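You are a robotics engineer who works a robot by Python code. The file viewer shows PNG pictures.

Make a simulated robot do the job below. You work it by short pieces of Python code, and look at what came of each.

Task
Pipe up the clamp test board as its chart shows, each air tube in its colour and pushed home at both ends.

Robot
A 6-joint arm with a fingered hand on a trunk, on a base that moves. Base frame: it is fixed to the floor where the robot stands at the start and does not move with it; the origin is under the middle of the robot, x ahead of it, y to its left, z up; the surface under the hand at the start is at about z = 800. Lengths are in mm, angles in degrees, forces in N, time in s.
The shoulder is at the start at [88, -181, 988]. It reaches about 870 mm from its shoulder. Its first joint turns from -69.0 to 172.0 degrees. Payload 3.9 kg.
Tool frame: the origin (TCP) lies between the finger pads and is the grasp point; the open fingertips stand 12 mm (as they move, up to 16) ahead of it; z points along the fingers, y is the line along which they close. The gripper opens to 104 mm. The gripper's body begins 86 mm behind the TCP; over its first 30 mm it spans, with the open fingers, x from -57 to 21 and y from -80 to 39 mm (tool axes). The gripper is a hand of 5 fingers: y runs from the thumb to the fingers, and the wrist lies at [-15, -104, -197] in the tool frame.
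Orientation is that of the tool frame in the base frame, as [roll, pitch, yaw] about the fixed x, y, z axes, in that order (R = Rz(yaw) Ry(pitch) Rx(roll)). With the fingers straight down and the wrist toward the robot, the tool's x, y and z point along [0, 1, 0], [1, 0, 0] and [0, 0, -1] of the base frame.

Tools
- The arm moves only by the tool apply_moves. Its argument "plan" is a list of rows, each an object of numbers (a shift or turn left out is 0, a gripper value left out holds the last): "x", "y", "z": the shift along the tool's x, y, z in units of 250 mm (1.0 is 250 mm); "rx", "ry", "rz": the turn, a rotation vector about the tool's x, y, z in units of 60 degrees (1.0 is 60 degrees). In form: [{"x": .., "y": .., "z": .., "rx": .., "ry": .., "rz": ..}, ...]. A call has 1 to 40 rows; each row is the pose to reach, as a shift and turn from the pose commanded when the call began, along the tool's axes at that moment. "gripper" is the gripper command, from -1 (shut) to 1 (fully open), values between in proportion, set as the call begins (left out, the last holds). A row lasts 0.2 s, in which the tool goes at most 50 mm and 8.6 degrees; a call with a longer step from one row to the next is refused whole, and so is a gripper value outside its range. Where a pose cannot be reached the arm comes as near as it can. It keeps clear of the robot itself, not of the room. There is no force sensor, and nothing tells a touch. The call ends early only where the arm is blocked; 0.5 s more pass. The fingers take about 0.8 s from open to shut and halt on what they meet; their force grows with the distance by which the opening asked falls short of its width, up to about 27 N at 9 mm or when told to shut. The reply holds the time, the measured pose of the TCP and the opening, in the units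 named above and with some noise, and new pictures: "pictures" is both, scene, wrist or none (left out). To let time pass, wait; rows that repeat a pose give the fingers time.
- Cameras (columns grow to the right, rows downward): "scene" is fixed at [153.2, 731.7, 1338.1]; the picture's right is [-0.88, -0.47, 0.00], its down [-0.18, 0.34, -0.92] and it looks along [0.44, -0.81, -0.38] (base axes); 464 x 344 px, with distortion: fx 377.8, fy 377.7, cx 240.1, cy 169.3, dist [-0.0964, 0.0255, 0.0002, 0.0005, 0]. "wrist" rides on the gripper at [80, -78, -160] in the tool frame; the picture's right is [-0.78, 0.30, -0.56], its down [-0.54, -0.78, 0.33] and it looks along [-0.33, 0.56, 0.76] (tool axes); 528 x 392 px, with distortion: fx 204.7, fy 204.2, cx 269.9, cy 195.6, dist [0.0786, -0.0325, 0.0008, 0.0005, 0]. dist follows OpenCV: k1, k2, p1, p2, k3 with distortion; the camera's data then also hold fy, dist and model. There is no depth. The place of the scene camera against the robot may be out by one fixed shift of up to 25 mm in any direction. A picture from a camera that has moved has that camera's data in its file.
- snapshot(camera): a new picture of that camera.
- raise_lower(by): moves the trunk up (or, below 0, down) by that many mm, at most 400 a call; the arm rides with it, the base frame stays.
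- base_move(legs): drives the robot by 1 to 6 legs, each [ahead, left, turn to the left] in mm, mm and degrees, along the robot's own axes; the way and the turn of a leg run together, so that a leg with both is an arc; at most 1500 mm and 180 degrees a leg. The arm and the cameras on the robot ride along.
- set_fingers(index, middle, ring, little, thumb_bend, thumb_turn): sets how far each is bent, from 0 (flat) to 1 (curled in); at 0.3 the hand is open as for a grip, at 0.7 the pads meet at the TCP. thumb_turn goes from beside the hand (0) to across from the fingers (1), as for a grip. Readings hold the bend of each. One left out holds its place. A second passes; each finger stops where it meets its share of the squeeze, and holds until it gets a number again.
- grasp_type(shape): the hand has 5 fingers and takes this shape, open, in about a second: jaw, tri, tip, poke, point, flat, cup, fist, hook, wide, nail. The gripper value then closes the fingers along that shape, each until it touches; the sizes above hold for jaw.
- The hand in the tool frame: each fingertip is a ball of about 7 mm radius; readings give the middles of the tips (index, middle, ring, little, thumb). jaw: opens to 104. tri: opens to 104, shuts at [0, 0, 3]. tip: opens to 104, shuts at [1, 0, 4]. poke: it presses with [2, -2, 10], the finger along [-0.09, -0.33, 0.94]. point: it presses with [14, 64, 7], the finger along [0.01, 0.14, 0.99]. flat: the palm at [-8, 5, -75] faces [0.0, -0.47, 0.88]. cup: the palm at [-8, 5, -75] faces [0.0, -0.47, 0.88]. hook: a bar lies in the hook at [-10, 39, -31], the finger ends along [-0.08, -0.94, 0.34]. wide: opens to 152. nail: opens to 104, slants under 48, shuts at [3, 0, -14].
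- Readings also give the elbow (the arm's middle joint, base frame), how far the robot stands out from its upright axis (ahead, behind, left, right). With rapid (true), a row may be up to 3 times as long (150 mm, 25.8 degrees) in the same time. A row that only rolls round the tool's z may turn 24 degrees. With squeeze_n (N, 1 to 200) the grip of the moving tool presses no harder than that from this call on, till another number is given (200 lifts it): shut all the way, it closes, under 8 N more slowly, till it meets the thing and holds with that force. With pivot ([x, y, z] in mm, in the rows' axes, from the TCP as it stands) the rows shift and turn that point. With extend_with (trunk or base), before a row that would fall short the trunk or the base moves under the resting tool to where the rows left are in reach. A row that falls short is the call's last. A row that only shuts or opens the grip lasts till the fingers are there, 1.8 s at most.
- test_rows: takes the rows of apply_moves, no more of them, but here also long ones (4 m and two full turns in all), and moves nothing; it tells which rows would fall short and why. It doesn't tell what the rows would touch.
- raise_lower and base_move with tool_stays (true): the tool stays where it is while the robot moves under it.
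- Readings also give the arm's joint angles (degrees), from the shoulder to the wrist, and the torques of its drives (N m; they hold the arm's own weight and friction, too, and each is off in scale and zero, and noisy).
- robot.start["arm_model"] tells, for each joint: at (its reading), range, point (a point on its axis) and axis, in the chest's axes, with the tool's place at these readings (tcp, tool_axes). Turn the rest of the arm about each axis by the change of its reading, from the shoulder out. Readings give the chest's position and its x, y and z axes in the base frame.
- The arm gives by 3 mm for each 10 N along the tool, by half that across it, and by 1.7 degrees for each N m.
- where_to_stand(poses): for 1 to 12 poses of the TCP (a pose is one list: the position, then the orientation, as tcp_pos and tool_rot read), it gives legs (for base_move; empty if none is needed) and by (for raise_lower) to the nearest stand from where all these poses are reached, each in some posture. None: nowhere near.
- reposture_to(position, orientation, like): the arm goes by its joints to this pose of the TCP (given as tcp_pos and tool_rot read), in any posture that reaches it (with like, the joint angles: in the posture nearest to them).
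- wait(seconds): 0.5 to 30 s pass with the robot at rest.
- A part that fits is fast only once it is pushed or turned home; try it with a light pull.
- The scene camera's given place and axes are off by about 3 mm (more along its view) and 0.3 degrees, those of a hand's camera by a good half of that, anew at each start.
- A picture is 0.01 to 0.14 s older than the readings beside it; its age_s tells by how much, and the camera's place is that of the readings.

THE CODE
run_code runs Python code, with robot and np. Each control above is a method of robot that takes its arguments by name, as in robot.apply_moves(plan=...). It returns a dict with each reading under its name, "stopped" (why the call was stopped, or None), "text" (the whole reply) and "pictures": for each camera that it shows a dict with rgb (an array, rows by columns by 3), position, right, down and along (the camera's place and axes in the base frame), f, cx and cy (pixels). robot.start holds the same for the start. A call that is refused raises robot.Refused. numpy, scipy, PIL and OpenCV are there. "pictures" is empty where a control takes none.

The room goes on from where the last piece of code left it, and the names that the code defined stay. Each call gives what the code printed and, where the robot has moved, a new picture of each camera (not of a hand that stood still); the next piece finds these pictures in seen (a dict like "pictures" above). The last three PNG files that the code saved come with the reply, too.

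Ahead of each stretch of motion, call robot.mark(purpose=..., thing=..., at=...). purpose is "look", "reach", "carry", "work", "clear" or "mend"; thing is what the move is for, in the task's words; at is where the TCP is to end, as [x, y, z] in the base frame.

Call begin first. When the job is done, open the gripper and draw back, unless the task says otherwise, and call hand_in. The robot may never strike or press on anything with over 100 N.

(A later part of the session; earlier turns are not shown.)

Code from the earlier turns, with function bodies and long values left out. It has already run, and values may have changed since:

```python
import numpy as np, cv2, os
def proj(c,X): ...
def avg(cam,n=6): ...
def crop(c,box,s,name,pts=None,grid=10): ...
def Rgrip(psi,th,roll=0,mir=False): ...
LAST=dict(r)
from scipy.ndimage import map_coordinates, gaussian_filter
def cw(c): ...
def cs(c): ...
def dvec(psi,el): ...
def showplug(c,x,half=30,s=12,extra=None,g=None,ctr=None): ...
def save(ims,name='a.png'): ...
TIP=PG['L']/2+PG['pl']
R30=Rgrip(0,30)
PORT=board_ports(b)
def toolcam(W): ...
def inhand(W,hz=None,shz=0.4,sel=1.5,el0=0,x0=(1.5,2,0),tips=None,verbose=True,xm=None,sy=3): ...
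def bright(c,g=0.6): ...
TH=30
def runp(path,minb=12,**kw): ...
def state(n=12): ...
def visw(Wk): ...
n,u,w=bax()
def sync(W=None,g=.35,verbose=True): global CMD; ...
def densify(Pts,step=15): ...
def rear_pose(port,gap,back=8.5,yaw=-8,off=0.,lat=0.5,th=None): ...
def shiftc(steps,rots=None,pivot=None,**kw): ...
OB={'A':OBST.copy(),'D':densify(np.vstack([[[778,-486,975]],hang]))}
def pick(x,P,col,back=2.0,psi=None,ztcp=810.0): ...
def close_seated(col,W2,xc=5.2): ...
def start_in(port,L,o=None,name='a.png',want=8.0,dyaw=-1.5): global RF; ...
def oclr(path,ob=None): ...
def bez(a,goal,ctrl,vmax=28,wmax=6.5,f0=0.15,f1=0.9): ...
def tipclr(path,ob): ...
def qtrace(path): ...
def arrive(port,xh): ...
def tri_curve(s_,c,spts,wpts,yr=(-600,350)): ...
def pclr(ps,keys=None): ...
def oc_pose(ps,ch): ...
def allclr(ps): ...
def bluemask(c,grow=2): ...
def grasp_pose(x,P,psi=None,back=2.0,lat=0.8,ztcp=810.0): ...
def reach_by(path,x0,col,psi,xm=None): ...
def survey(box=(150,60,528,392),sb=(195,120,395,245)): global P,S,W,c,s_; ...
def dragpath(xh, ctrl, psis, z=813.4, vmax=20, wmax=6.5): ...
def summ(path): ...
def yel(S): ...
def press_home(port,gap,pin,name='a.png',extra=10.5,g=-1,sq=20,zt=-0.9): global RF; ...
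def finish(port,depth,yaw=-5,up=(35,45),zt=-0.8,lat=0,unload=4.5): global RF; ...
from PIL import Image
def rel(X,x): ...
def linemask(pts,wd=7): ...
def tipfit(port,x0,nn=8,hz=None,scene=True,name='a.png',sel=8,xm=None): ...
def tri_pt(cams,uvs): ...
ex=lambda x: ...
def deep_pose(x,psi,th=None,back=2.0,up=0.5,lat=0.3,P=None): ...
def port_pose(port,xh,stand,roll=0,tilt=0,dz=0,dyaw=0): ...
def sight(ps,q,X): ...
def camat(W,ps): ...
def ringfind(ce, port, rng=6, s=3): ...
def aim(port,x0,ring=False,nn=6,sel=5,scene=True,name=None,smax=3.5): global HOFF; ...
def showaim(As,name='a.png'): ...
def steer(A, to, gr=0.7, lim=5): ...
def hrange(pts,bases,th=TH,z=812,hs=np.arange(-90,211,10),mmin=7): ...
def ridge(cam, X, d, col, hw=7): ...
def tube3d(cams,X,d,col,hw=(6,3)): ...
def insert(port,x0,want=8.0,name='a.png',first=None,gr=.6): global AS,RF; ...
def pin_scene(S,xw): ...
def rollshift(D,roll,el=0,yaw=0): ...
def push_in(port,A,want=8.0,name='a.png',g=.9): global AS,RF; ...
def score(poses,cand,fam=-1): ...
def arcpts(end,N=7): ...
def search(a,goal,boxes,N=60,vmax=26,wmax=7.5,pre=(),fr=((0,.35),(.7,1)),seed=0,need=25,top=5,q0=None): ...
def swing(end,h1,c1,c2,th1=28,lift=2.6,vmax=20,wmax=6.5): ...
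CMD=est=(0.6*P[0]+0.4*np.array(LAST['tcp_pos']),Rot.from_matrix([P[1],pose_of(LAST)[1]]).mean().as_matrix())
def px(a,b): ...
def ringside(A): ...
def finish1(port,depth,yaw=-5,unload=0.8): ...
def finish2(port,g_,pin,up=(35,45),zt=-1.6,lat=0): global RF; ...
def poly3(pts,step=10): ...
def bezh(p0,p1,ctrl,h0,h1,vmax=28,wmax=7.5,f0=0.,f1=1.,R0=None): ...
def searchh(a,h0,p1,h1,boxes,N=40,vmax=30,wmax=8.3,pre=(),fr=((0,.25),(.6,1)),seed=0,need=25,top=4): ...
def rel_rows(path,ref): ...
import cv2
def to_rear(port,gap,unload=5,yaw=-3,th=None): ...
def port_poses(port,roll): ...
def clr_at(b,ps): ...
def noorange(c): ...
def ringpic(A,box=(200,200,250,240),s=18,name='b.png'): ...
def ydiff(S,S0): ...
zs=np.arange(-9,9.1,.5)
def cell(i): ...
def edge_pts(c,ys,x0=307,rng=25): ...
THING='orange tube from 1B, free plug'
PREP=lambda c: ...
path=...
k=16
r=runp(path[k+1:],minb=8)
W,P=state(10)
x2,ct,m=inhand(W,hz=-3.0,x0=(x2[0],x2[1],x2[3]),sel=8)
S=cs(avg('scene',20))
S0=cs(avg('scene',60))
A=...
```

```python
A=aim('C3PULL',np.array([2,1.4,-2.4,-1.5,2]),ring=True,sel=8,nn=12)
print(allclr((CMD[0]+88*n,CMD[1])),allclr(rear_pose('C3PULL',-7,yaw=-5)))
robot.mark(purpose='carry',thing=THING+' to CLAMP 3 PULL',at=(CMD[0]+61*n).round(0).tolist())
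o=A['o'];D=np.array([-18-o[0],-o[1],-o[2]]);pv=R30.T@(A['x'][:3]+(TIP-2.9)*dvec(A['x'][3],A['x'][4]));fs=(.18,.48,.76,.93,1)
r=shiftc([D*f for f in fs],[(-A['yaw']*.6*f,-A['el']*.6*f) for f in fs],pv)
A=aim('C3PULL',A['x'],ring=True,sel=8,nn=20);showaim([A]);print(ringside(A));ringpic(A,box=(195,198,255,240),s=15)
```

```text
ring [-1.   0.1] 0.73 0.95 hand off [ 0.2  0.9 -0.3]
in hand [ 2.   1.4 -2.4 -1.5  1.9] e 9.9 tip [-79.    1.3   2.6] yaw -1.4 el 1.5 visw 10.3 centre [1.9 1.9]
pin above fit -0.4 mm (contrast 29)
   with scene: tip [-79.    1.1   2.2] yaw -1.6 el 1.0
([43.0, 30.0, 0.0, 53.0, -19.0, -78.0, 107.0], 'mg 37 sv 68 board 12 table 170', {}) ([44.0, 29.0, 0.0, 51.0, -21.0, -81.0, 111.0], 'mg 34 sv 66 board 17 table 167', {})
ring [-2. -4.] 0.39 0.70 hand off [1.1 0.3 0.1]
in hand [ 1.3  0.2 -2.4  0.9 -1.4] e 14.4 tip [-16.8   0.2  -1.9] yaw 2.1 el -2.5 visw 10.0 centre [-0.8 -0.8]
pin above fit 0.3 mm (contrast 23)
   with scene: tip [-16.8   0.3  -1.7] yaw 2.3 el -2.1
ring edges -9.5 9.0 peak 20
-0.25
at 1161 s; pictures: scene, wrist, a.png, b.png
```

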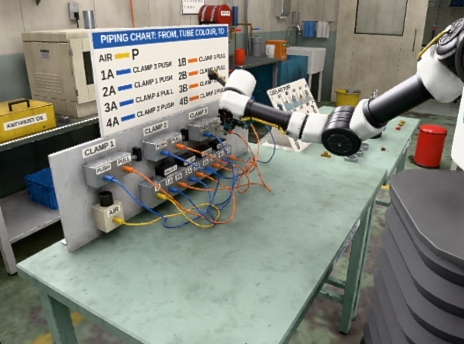

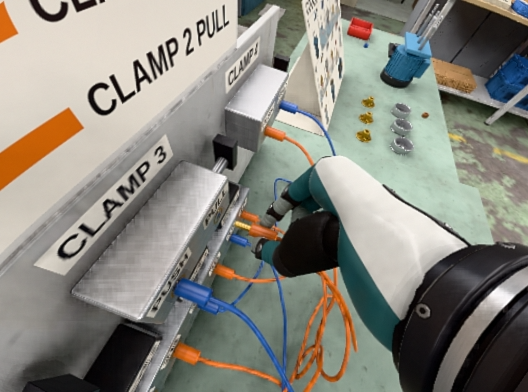

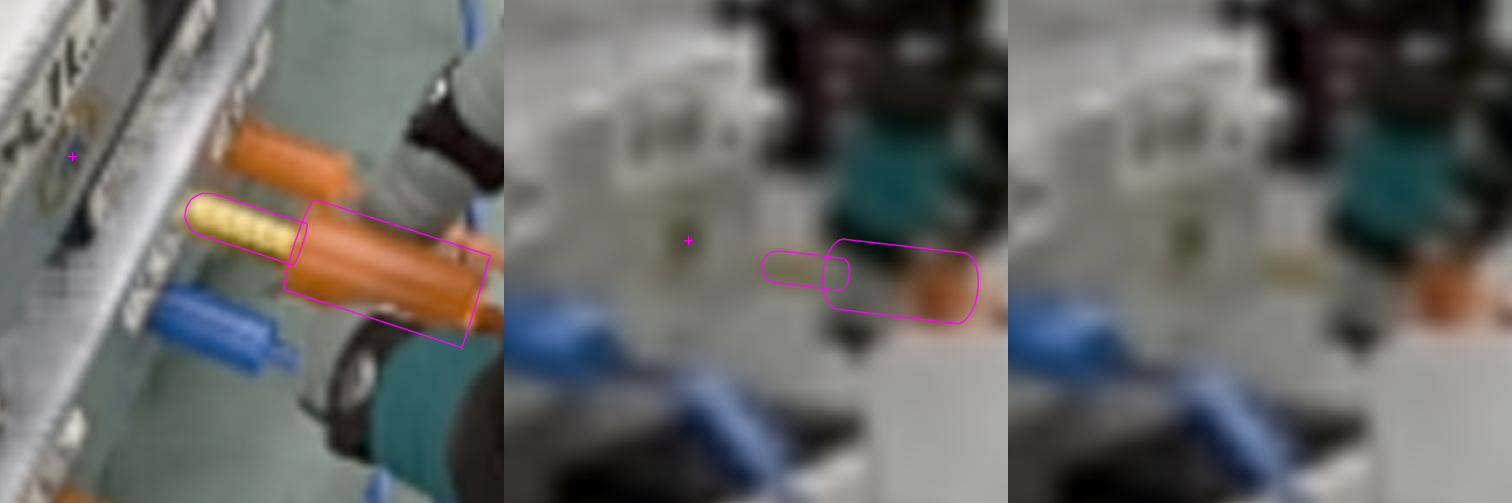

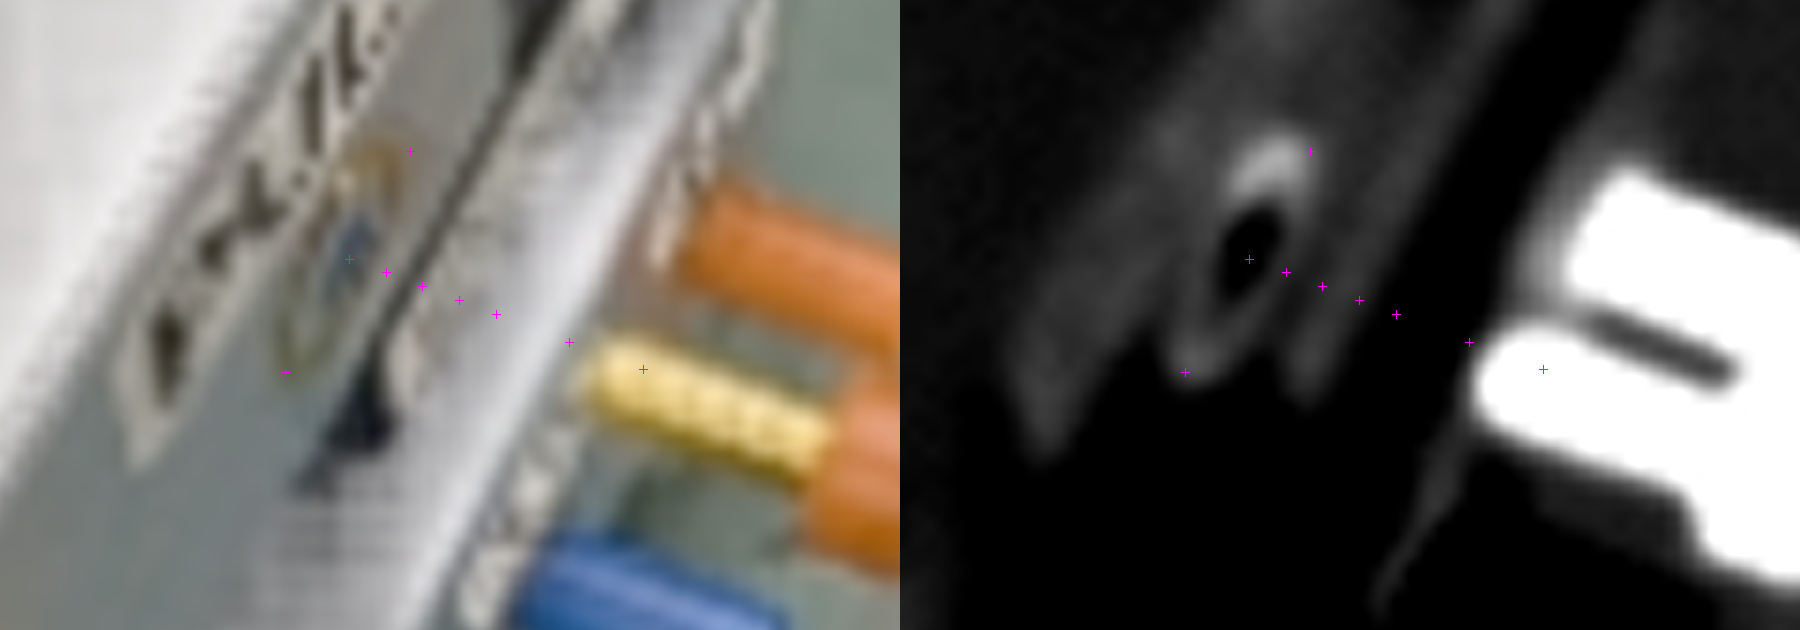

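```python
A['o']=np.array([-17.3,0.1,-1.5]);A['yaw']=0.5;A['el']=-0.5;HOFF=np.array([0.5,0.3,0.1])
r=steer(A,-5,gr=.6);A2=aim('C3PULL',np.array([1.8,1,-2.4,-1,1]),ring=False,nn=24,sel=5);showaim([A2]);print(ringside(A2),r['tcp_pos'],CMD[0]);ringpic(A2,box=(208,202,258,242))
S=cs(avg('scene',80));P0=PORT['C3PULL'];p_=proj(S,[P0-8*n])[0]
Y=ydiff(S,S0);c2=dict(S);c2['rgb']=np.dstack([np.clip(60+Y*8,0,255).astype(np.uint8)]*3);box=(p_[0]-8,p_[1]-8,p_[0]+8,p_[1]+8)
pts=proj(S,[P0-k*n for k in (0,5,10,15,20)])
save([crop(bright(S,.8),box,38,None,pts,0),crop(bright(S0,.8),box,38,None,pts,0),crop(c2,box,38,None,pts,0)],'c.png')
for s in (8,11,14):
    uv=proj(S,P0-s*n+np.outer(zs,w));p=map_coordinates(Y,[uv[:,1],uv[:,0]],order=3);wt=np.maximum(p-.4*p.max(),0);print(s,(wt*zs).sum()/wt.sum(),p.max())
L=S0['rgb'].astype(float).mean(2);uv=proj(S,P0+np.outer(zs,w));p=map_coordinates(L,[uv[:,1],uv[:,0]],order=3);print(zs[p.argmin()],p.round(0))
```

```text
in hand [ 1.7  0.6 -2.4 -0.2  0.6] e 15.4 tip [-3.6 -0.8  1.6] yaw 0.6 el -0.1 visw 10.2 centre [-1.   1.6]
pin above fit -1.5 mm (contrast 19)
   with scene: tip [-3.6 -1.4  0.2] yaw -0.2 el -1.8
ring edges -10.5 8.0 peak 18
-1.25 [757.7, -286.9, 977.9] [ 753.7 -288.1  980.7]
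8 -0.4936724689199096 21.192834411341654
11 -0.15870556354733115 20.788488736834026
14 0.022202410467236106 17.778338600782146
0.0 [101. 101. 101. 101. 101. 101. 101. 100.  98.  95.  92.  87.  83.  78.  74.  71.  69.  67.  67.  67.  68.  70.  72.  74.  76.  78.  80.  82.  83.  84.  85.
  85.  85.  85.  85.  86.  88.]
at 1162 s; pictures: scene, wrist, a.png, b.png, c.png
```

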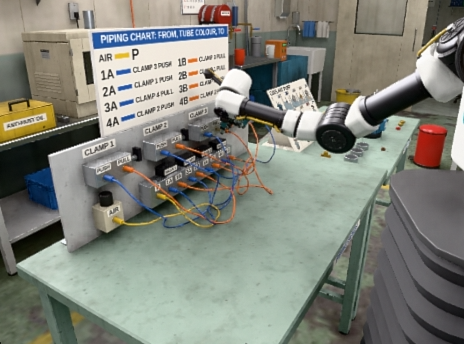

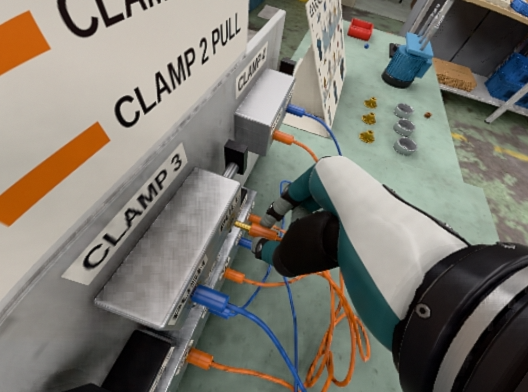

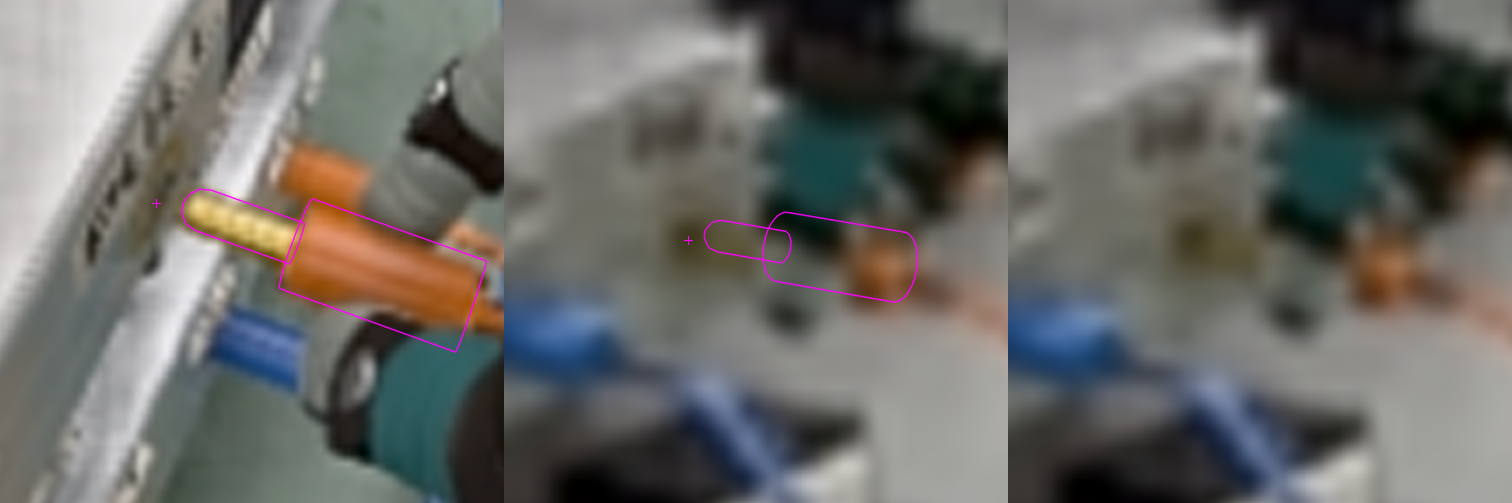

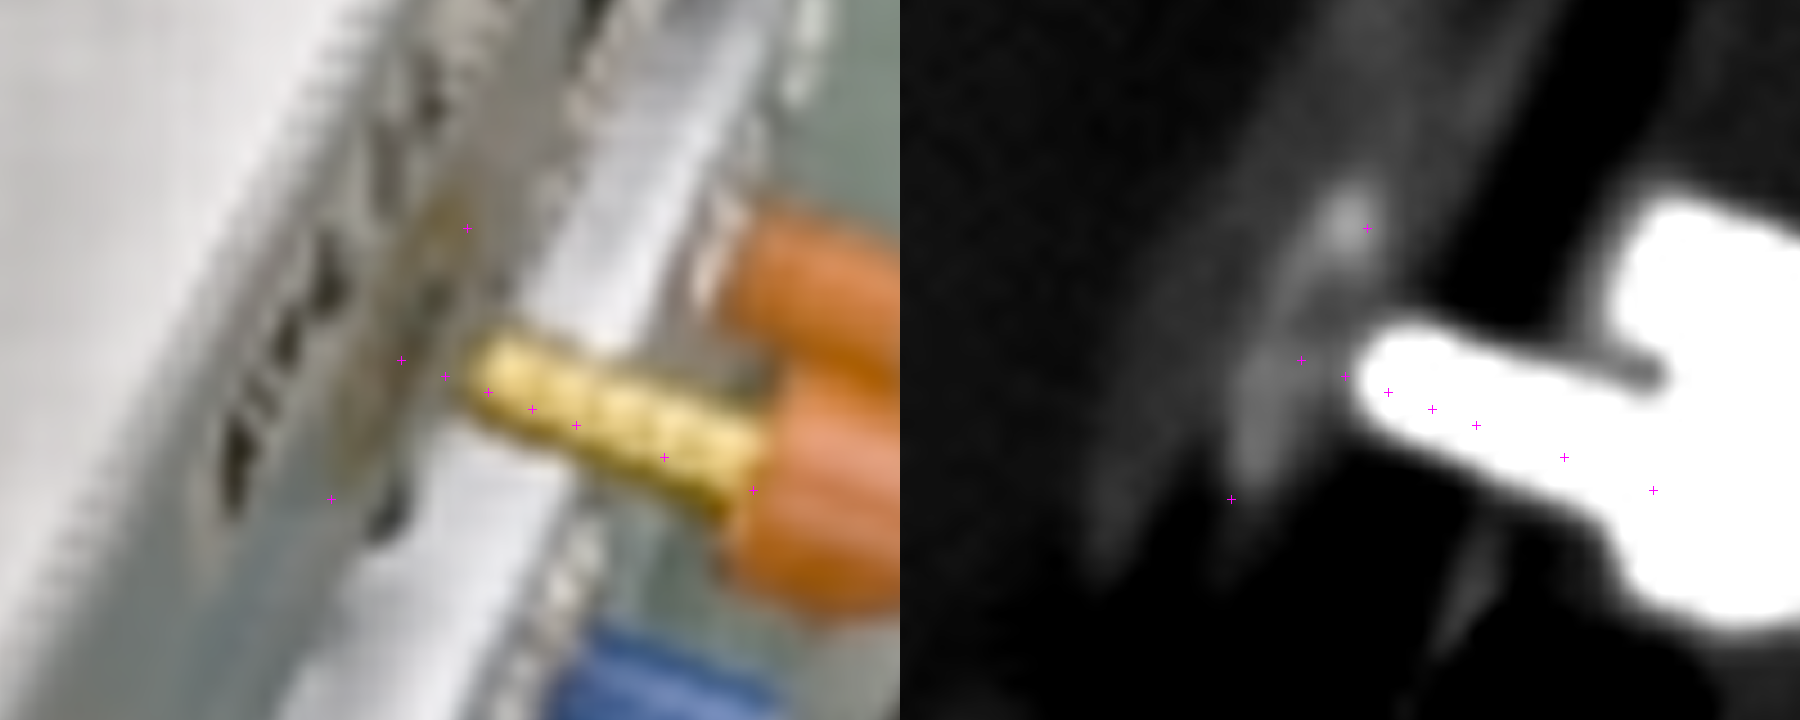

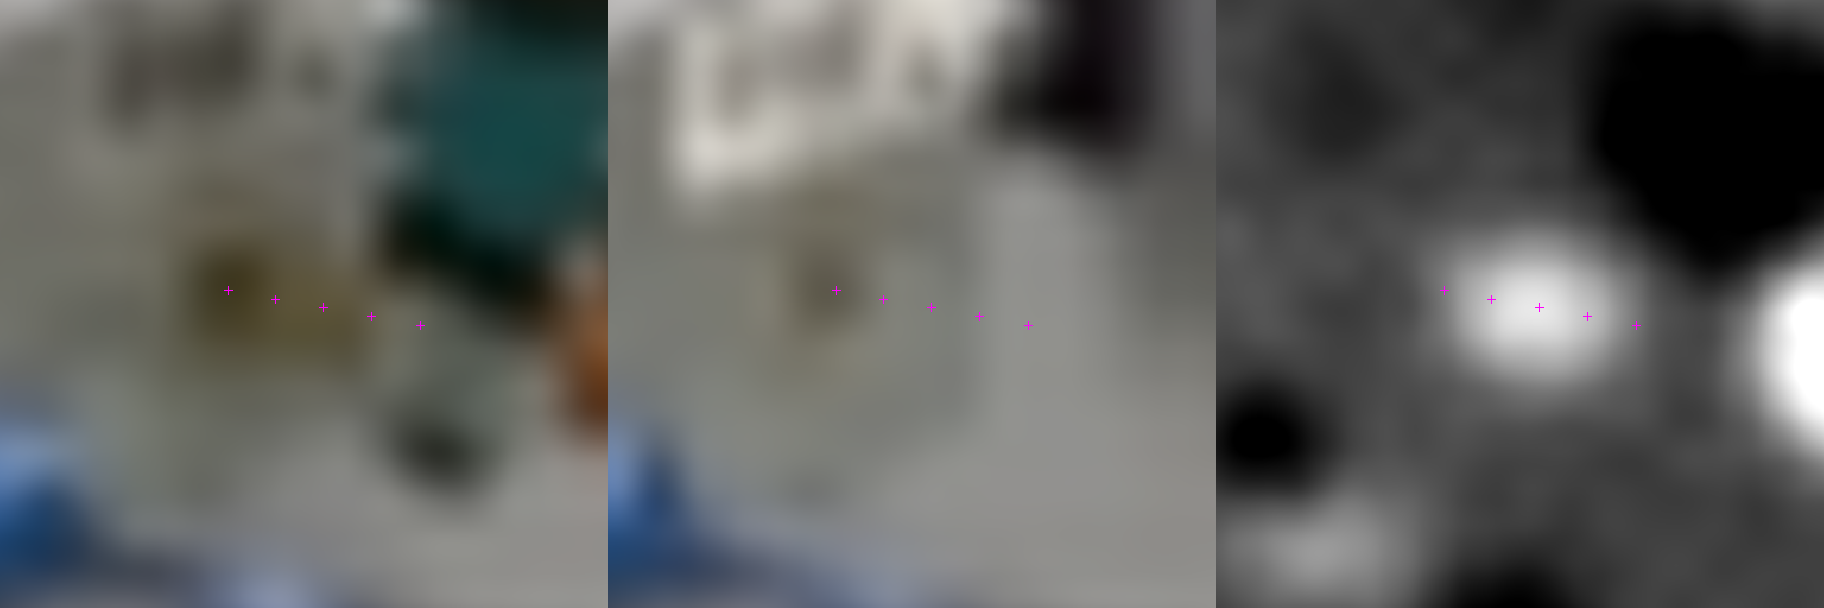

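```python
A2['o']=np.array([-4.0,-0.1,-0.2]);HOFF=HOFF+0.7*u-1.5*w-0.3*n
A=push_in('C3PULL',A2,want=8.5)
```

```text
in hand [ 1.9  0.8 -2.4  0.9  5.9] e 14.2 tip [2.3 1.  1.3] yaw 1.7 el 5.2 visw 10.1 centre [ 0.2 -1. ]
F [-1.5  1.   1.1]
in hand [ 0.7 -0.1 -2.4  4.2  4.6] e 12.9 tip [4.8 1.3 1.6] yaw 4.9 el 3.9 visw 9.9 centre [-1.  -0.1]
F [2.  1.9 1.3] [0.8, 10.7, 3.5] [-1.1, -11.7, 3.7]
in hand [ 0.5 -2.4 -2.4 14.3  5. ] e 11.9 tip [8.  4.3 2.7] yaw 15.0 el 4.3 visw 9.1 centre [-2.4  0.7]
F [2.  2.5 1.4] [0.8, 10.7, 3.5] [-1.1, -11.1, 1.5]
in hand [-0.4  0.2 -2.4 -1.8  3.7] e 11.5 tip [10.5  1.5  2.7] yaw -1.2 el 2.9 visw 9.6 centre [2.  1.4]
F [5.3 3.2 1.5] [0.8, 10.7, 3.5] [-0.5, -10.3, 1.5]
at 1166 s; pictures: scene, wrist, a.png
```

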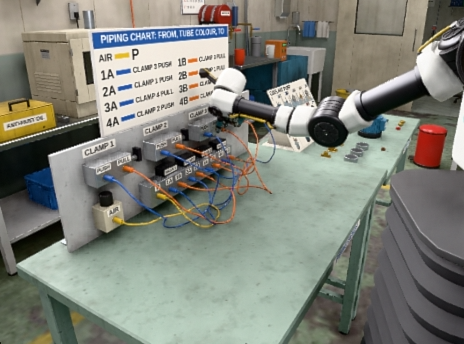

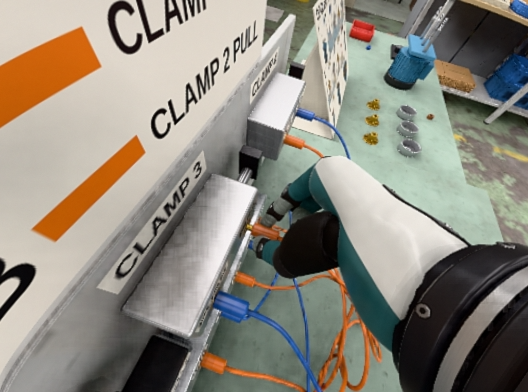

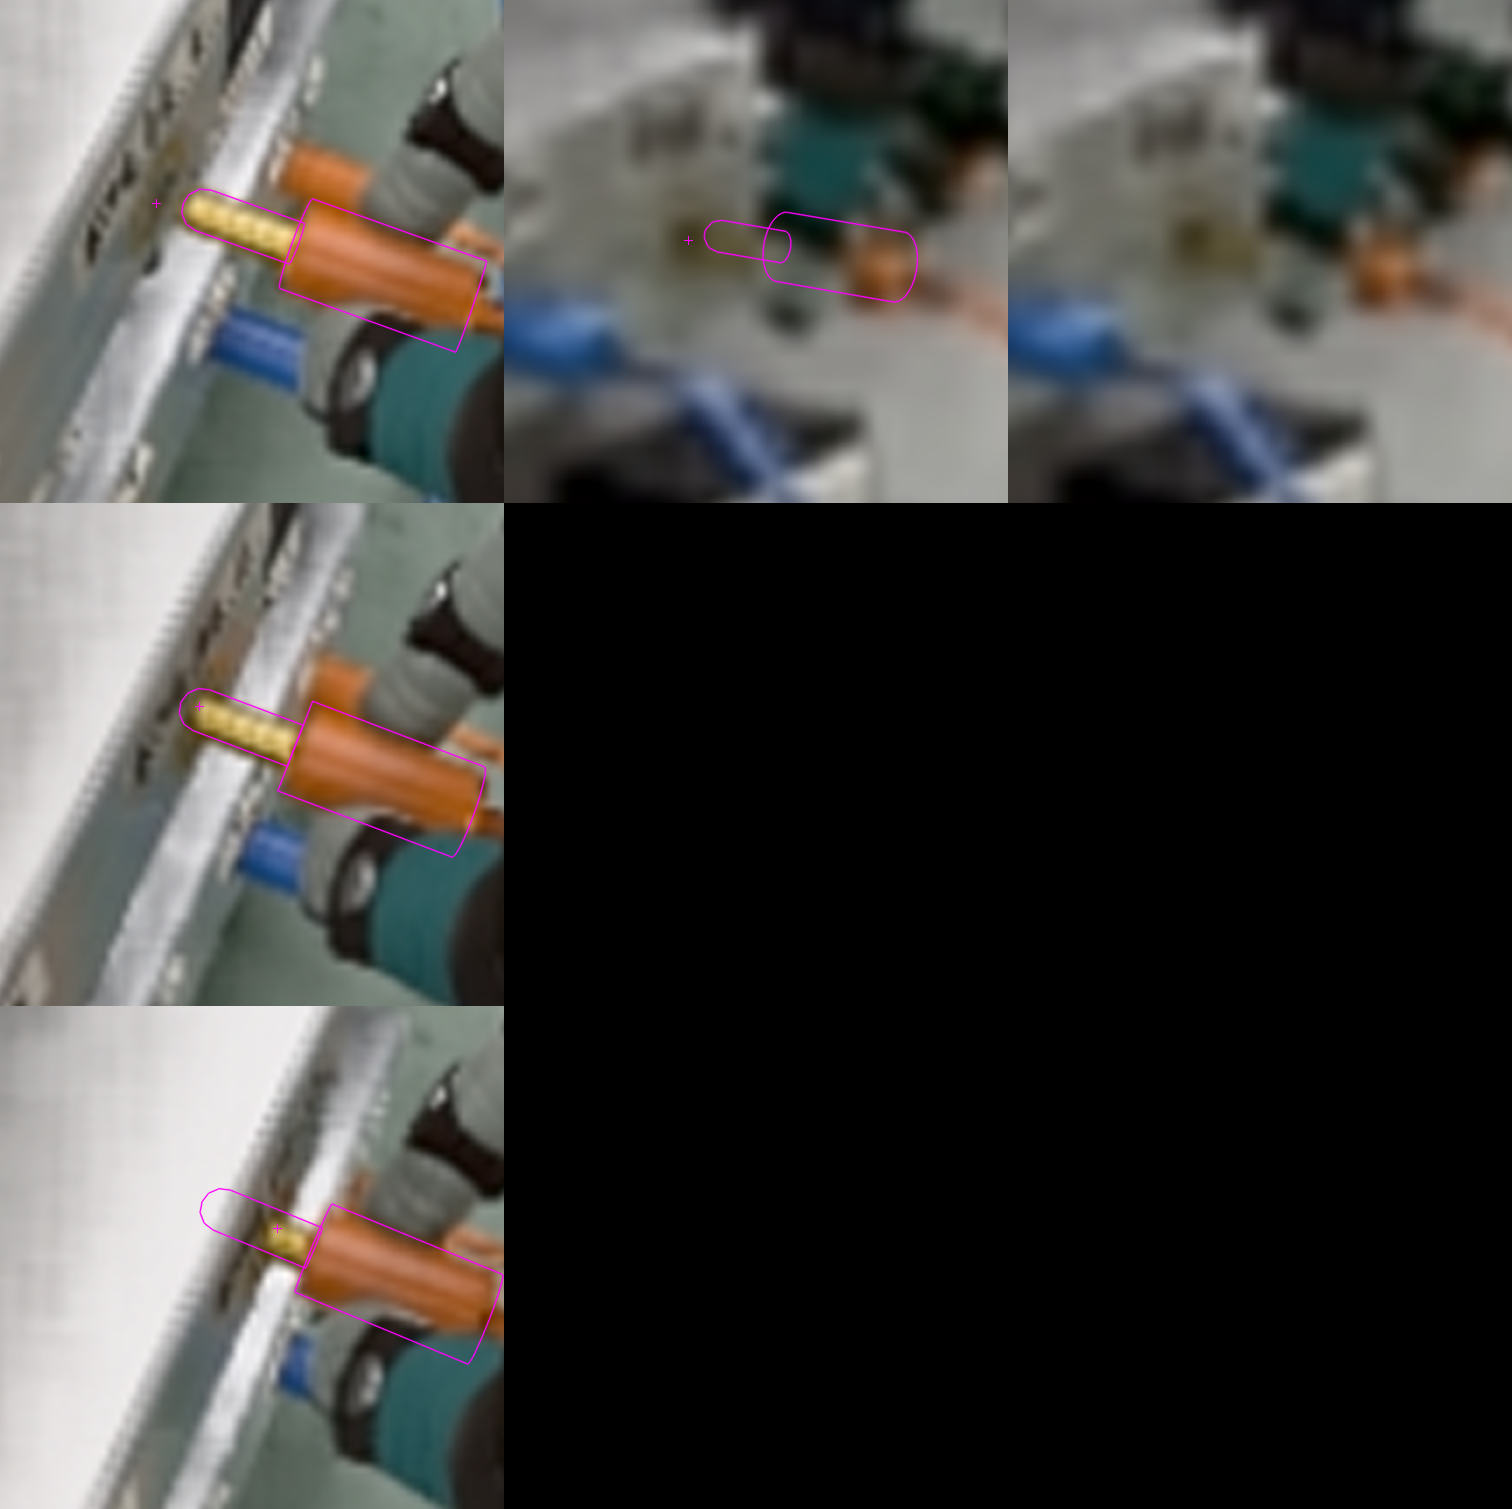

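```python
sync(A['W'],g=.7)
g_,pin=finish1('C3PULL',10.5)
```

```text
measured - commanded [ 0.2 -1.3 -3.7]
rows 5 ikerr 0.0 margin 31 sv 66 dq 3 board 8 table 182 q end [ 41.  30.   0.  57. -20. -84. 111.]
gap 5.6 left 0.2 yaw 4.9 pinch [-36.8   1.2  -0.9]
at 1168 s; pictures: scene, wrist, a.png
```

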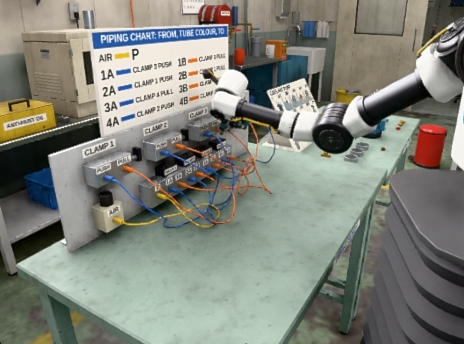

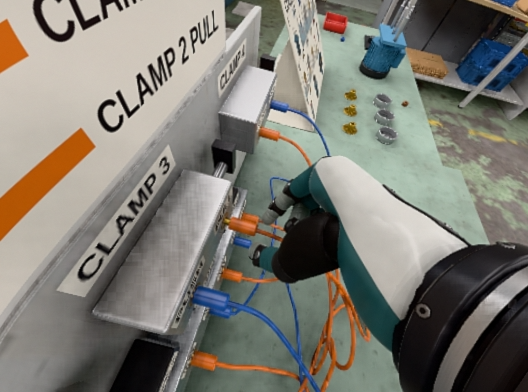

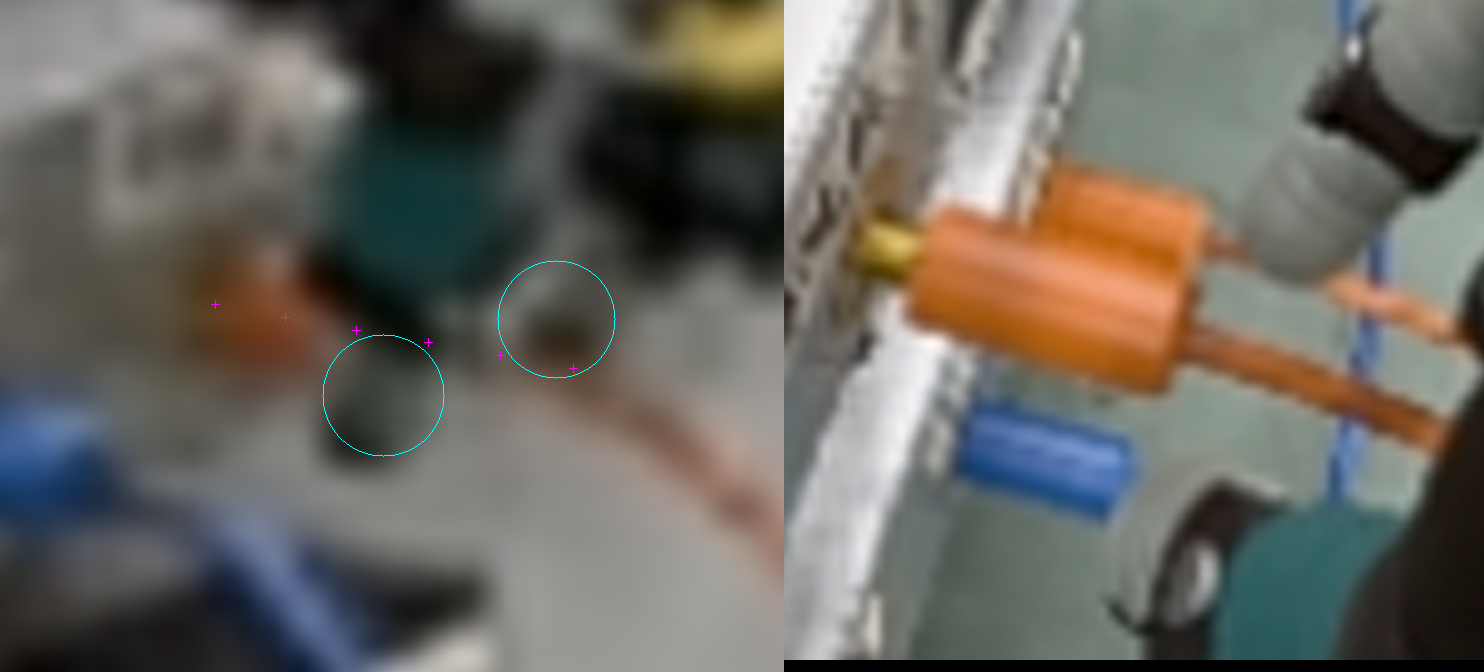

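```python
I=finish2('C3PULL',g_,pin,zt=-1.3,up=(45,35))
```

```text
[1.3, 8.2, 5.0] [-0.7, -7.0, 5.3]
F [22.3  0.9  0.3] [0.4, 7.2, 4.5] [-0.7, -4.5, 4.4]
gap 3.0 left -1.4 yaw 6.8 pinch [-30.2  -1.5   1.2]
F [25.7  1.  -1.1] [0.4, 7.2, 4.5] [-2.6, -5.0, 3.6]
gap -0.9 left -1.2 yaw 4.9 pinch [-28.9  -2.3   0.6]
pull F [-3.7  2.1 -0.6] [3.3, 6.6, 4.8] [-1.4, -5.5, 4.0]
gap 0.4 left 0.1 yaw 6.2 pinch [-33.1  -0.    0.5]
pnp: too few ['C3PUSH']
front (in,left,up) [ 0.   0.2 -0. ] yaw -0.5 el 2.6 e 7.9 | centre in level frame [ 67.9   4.8 -35.7]
measured - commanded [ 4.2  1.7 -2. ]
at 1176 s; pictures: scene, wrist, a.png, b.png
```

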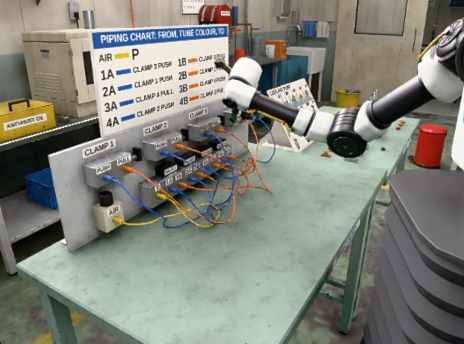

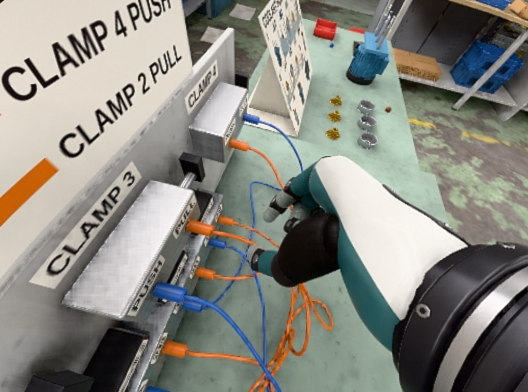

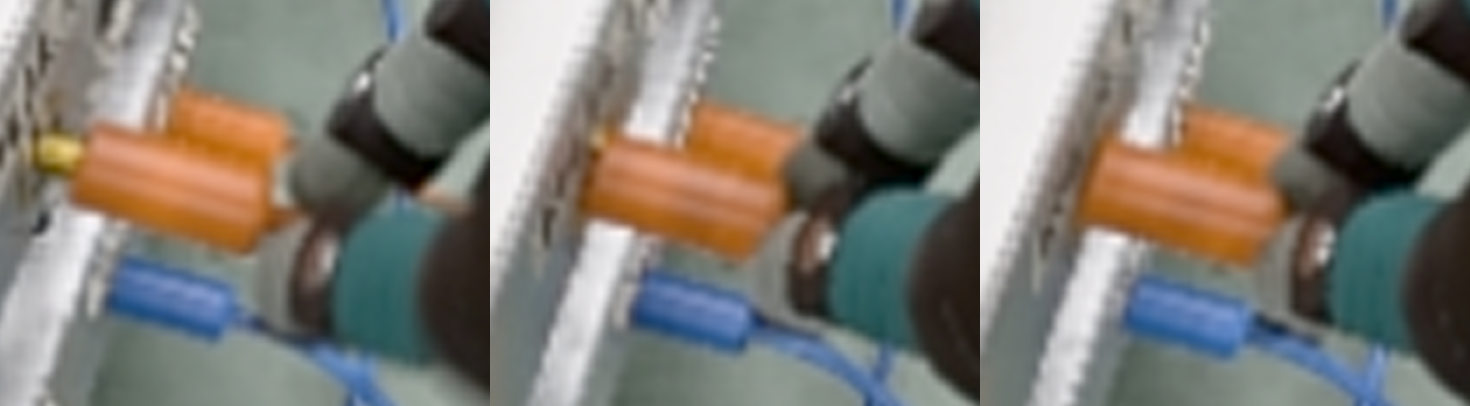

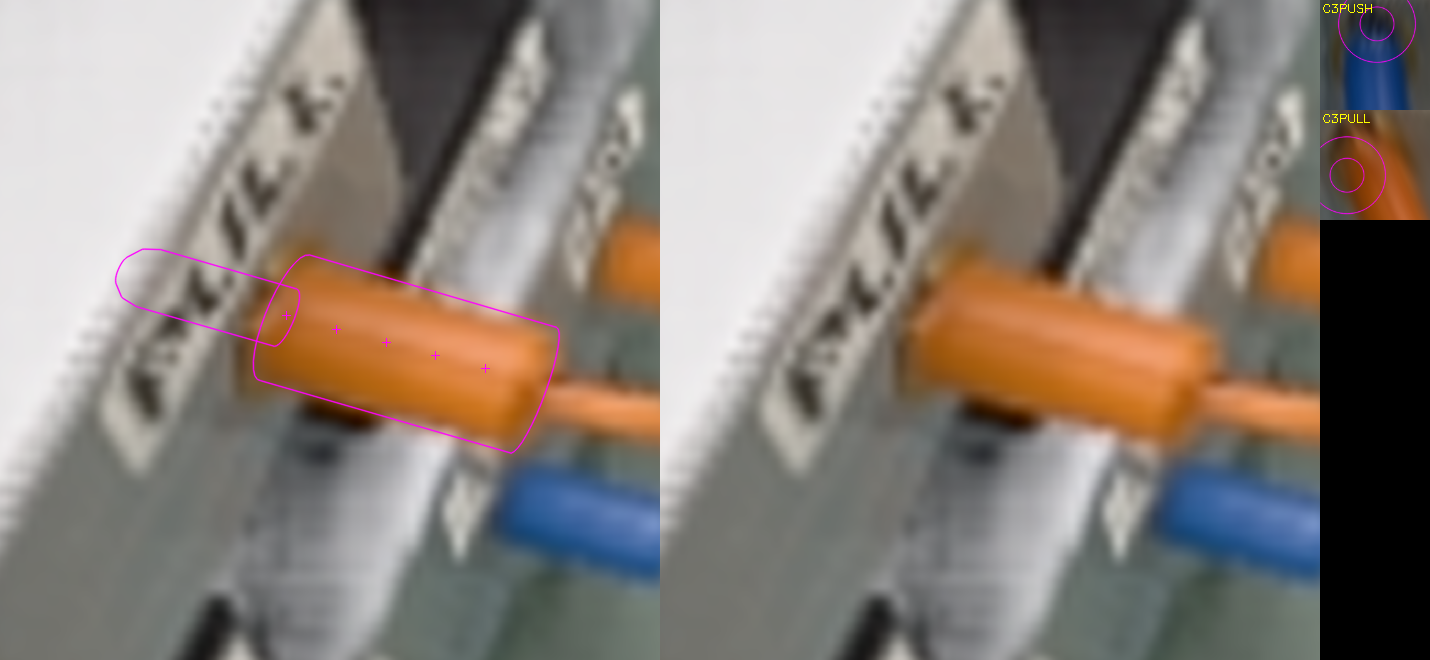

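```python
def gallery(c,ports,name,half=15,s=10,cols=6):
    ims=[]
    for p in ports:
        P0=PORT[p];q=proj(c,[P0-10*n])[0];dist=(P0-c['position'])@c['along'];h=float(np.clip(26*c['f']/max(dist,1),6,60))
        if dist<30 or not(0<q[0]<c['rgb'].shape[1] and 0<q[1]<c['rgb'].shape[0]):continue
        im=crop(bright(c,.75),(q[0]-h,q[1]-h,q[0]+h,q[1]+h),150/h,None,proj(c,[P0,P0-25*n]),0)[:298,:298].copy();cv2.putText(im,p,(4,18),0,.6,(255,255,0),2);ims.append(np.pad(im,((1,1),(1,1),(0,0))))
    while len(ims)%cols:ims.append(np.zeros((300,300,3),np.uint8))
    Image.fromarray(np.vstack([np.hstack(ims[i:i+cols]) for i in range(0,len(ims),cols)])).save(name)
W,P=state(30);gallery(cw(W),['C4PULL','C4PUSH','C3PULL','C3PUSH','4B','4A','3B','3A','2B','2A'],'a.png',cols=5)
sync(W,g=.8)
OB['H2']=densify([PORT['C3PULL'],(766,-286,975),(730,-284,968),(690,-285,935),(650,-290,890),(610,-295,840)],10);OBST=np.vstack([np.array(v) for v in OB.values()])
for pos,h in (((540,-200,1030),20),((520,-220,1040),15),((560,-180,1020),25),((560,-200,1060),20)):
    g=(np.array(pos,float),Rgrip(h,TH));pth=bez(CMD,g,[CMD[0]-60*n+25*w],30,6,0.1,1);print(pos,h);summ(pth)
```

```text
measured - commanded [ 2.8  1.1 -1.3]
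(540, -200, 1030) 20
rows 8 ikerr 56.1 margin 6 sv 2 dq 20 board 84 table 193 q end [ -20.   72.    0.  138.   26. -100.  143.]
obst 53.0 pin 46
(520, -220, 1040) 15
rows 9 ikerr 75.8 margin -3 sv 2 dq 13 board 83 table 194 q end [ -16.   59.    0.  140.   17. -117.  137.]
obst 51.0 pin 45
(560, -180, 1020) 25
rows 8 ikerr 13.6 margin 11 sv 3 dq 18 board 85 table 192 q end [-19.  71.   0. 133.  19. -92. 136.]
obst 53.0 pin 46
(560, -200, 1060) 20
rows 8 ikerr 34.9 margin 8 sv 16 dq 25 board 83 table 194 q end [-20.  87.   0. 136.  35. -95. 152.]
obst 52.0 pin 46
at 1176 s; pictures: a.png
```

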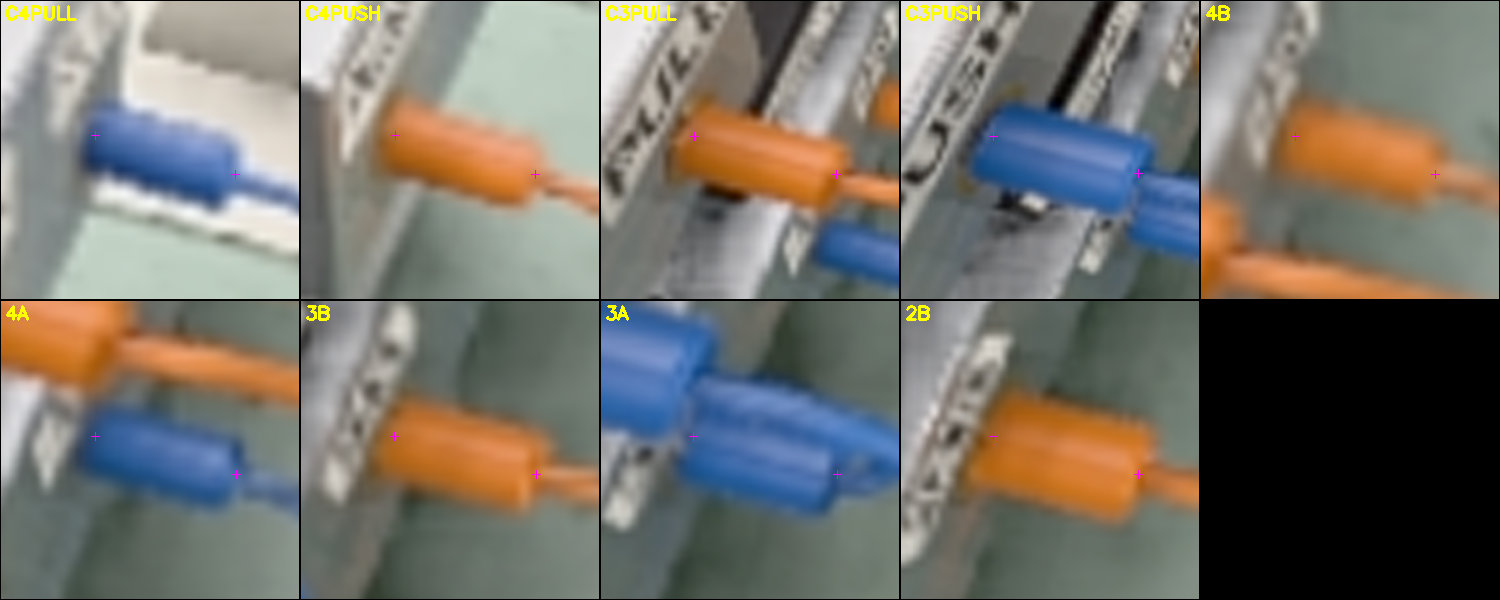

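```python
res=[]
ct=toolcam(W)
for x_ in (540,570,600):
  for y_ in (-300,-240,-180,-120,-60):
    for z_ in (980,1020,1060):
      for h in (0,15,30,45):
        res.append(((x_,y_,z_),h))
sc=score([(np.array(p,float),Rgrip(h,TH)) for p,h in res],[tuple(LAST['robot x, y, heading'])])[0]
out=[]
for (p,h),s in zip(res,sc):
    if s<10:continue
    ps=(np.array(p,float),Rgrip(h,TH));cc=camat(W,ps);uv=proj(cc,list(PORT.values()));fr=(np.array(list(PORT.values()))-cc['position'])@cc['along']
    vis=((uv[:,0]>8)&(uv[:,0]<520)&(uv[:,1]>8)&(uv[:,1]<384)&(fr>60)).sum();cl=np.linalg.norm(OBST-ps[0],axis=1).min()
    out.append((vis,round(cl),p,h,round(s)))
out.sort(key=lambda t:-(t[0]*10+min(t[1],130)));print(out[:14],len(PORT))
```

```text
[(np.int64(18), 161, (600, -60, 1060), 45, 11), (np.int64(17), 159, (540, -60, 980), 45, 13), (np.int64(17), 136, (570, -60, 980), 45, 18), (np.int64(17), 157, (570, -60, 1020), 45, 15), (np.int64(17), 133, (600, -60, 1020), 45, 18), (np.int64(16), 182, (540, -60, 1020), 30, 11), (np.int64(16), 157, (570, -60, 1020), 30, 12), (np.int64(16), 133, (600, -60, 1020), 30, 14), (np.int64(15), 159, (540, -120, 980), 30, 14), (np.int64(15), 159, (540, -60, 980), 15, 15), (np.int64(15), 159, (540, -60, 980), 30, 18), (np.int64(15), 131, (570, -120, 980), 30, 19), (np.int64(15), 148, (570, -120, 1020), 30, 12), (np.int64(15), 136, (570, -60, 980), 15, 15)] 18
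at 1176 s; pictures: none, as the robot has not moved
```

```python
g=(np.array([595,-65,1050.]),Rgrip(43,TH));pth=bez(CMD,g,[CMD[0]-65*n+30*w],32,7,0.1,1);ok=summ(pth);print(oclr(pth).round(0));t=robot.test_rows(plan=rel_rows(pth,CMD))['text'];print(t[:80])
if ok and t.startswith('every row'):
    robot.mark(purpose='clear',thing='piped clamp test board',at=g[0].tolist())
    r=runp(pth,minb=8,gripper=1)
    W,P=state(40);S=cs(avg('scene',60));c=cw(W)
    crop(bright(c,.85),(0,0,528,392),3.4,'w.png',None,0);crop(bright(S,.9),(60,20,340,250),6.5,'s.png',None,0)
    gallery(c,['AIR','P','1A','1B','2A','2B','3A','3B','4A','4B','C1PUSH','C1PULL','C2PUSH','C2PULL','C3PUSH','C3PULL','C4PUSH','C4PULL'],'a.png')
```

```text
rows 11 ikerr 0.0 margin 9 sv 48 dq 9 board 84 table 132 q end [  15.   22.    0.  125.   -5. -103.   77.]
obst 53.0 pin 47
[ 53.  70.  87.  97. 101. 107. 116. 117. 122. 129. 133.]
every row is in reach
fingertips at the last pose, as now bent (base frame): [[6
rows 11 ikerr 0.0 margin 9 sv 48 dq 9 board 84 table 132 q end [  15.   22.    0.  125.   -5. -103.   77.]
t 1178.9 tcp [593.1, -65.3, 1053.9] rot [-179.7, -27.4, 42.9] open 103.8 stopped None
  q [15.9, 22.3, 0.0, 125.9, -4.6, -105.0, 76.7] base [25.8, 103.4, 21.9] trunk [-384.0, 73.0]
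  bend [0.3, 0.93, 0.95, 0.97, 0.3, 0.97] tips [[0.2, 58.1, 2.3], [-8.6, -4.6, -47.4], [-24.9, -6.2, -56.3], [-35.8, -8.3, -61.8], [0.1, -59.9, 2.0]]
at 1179 s; pictures: scene, wrist, w.png, s.png, a.png
```

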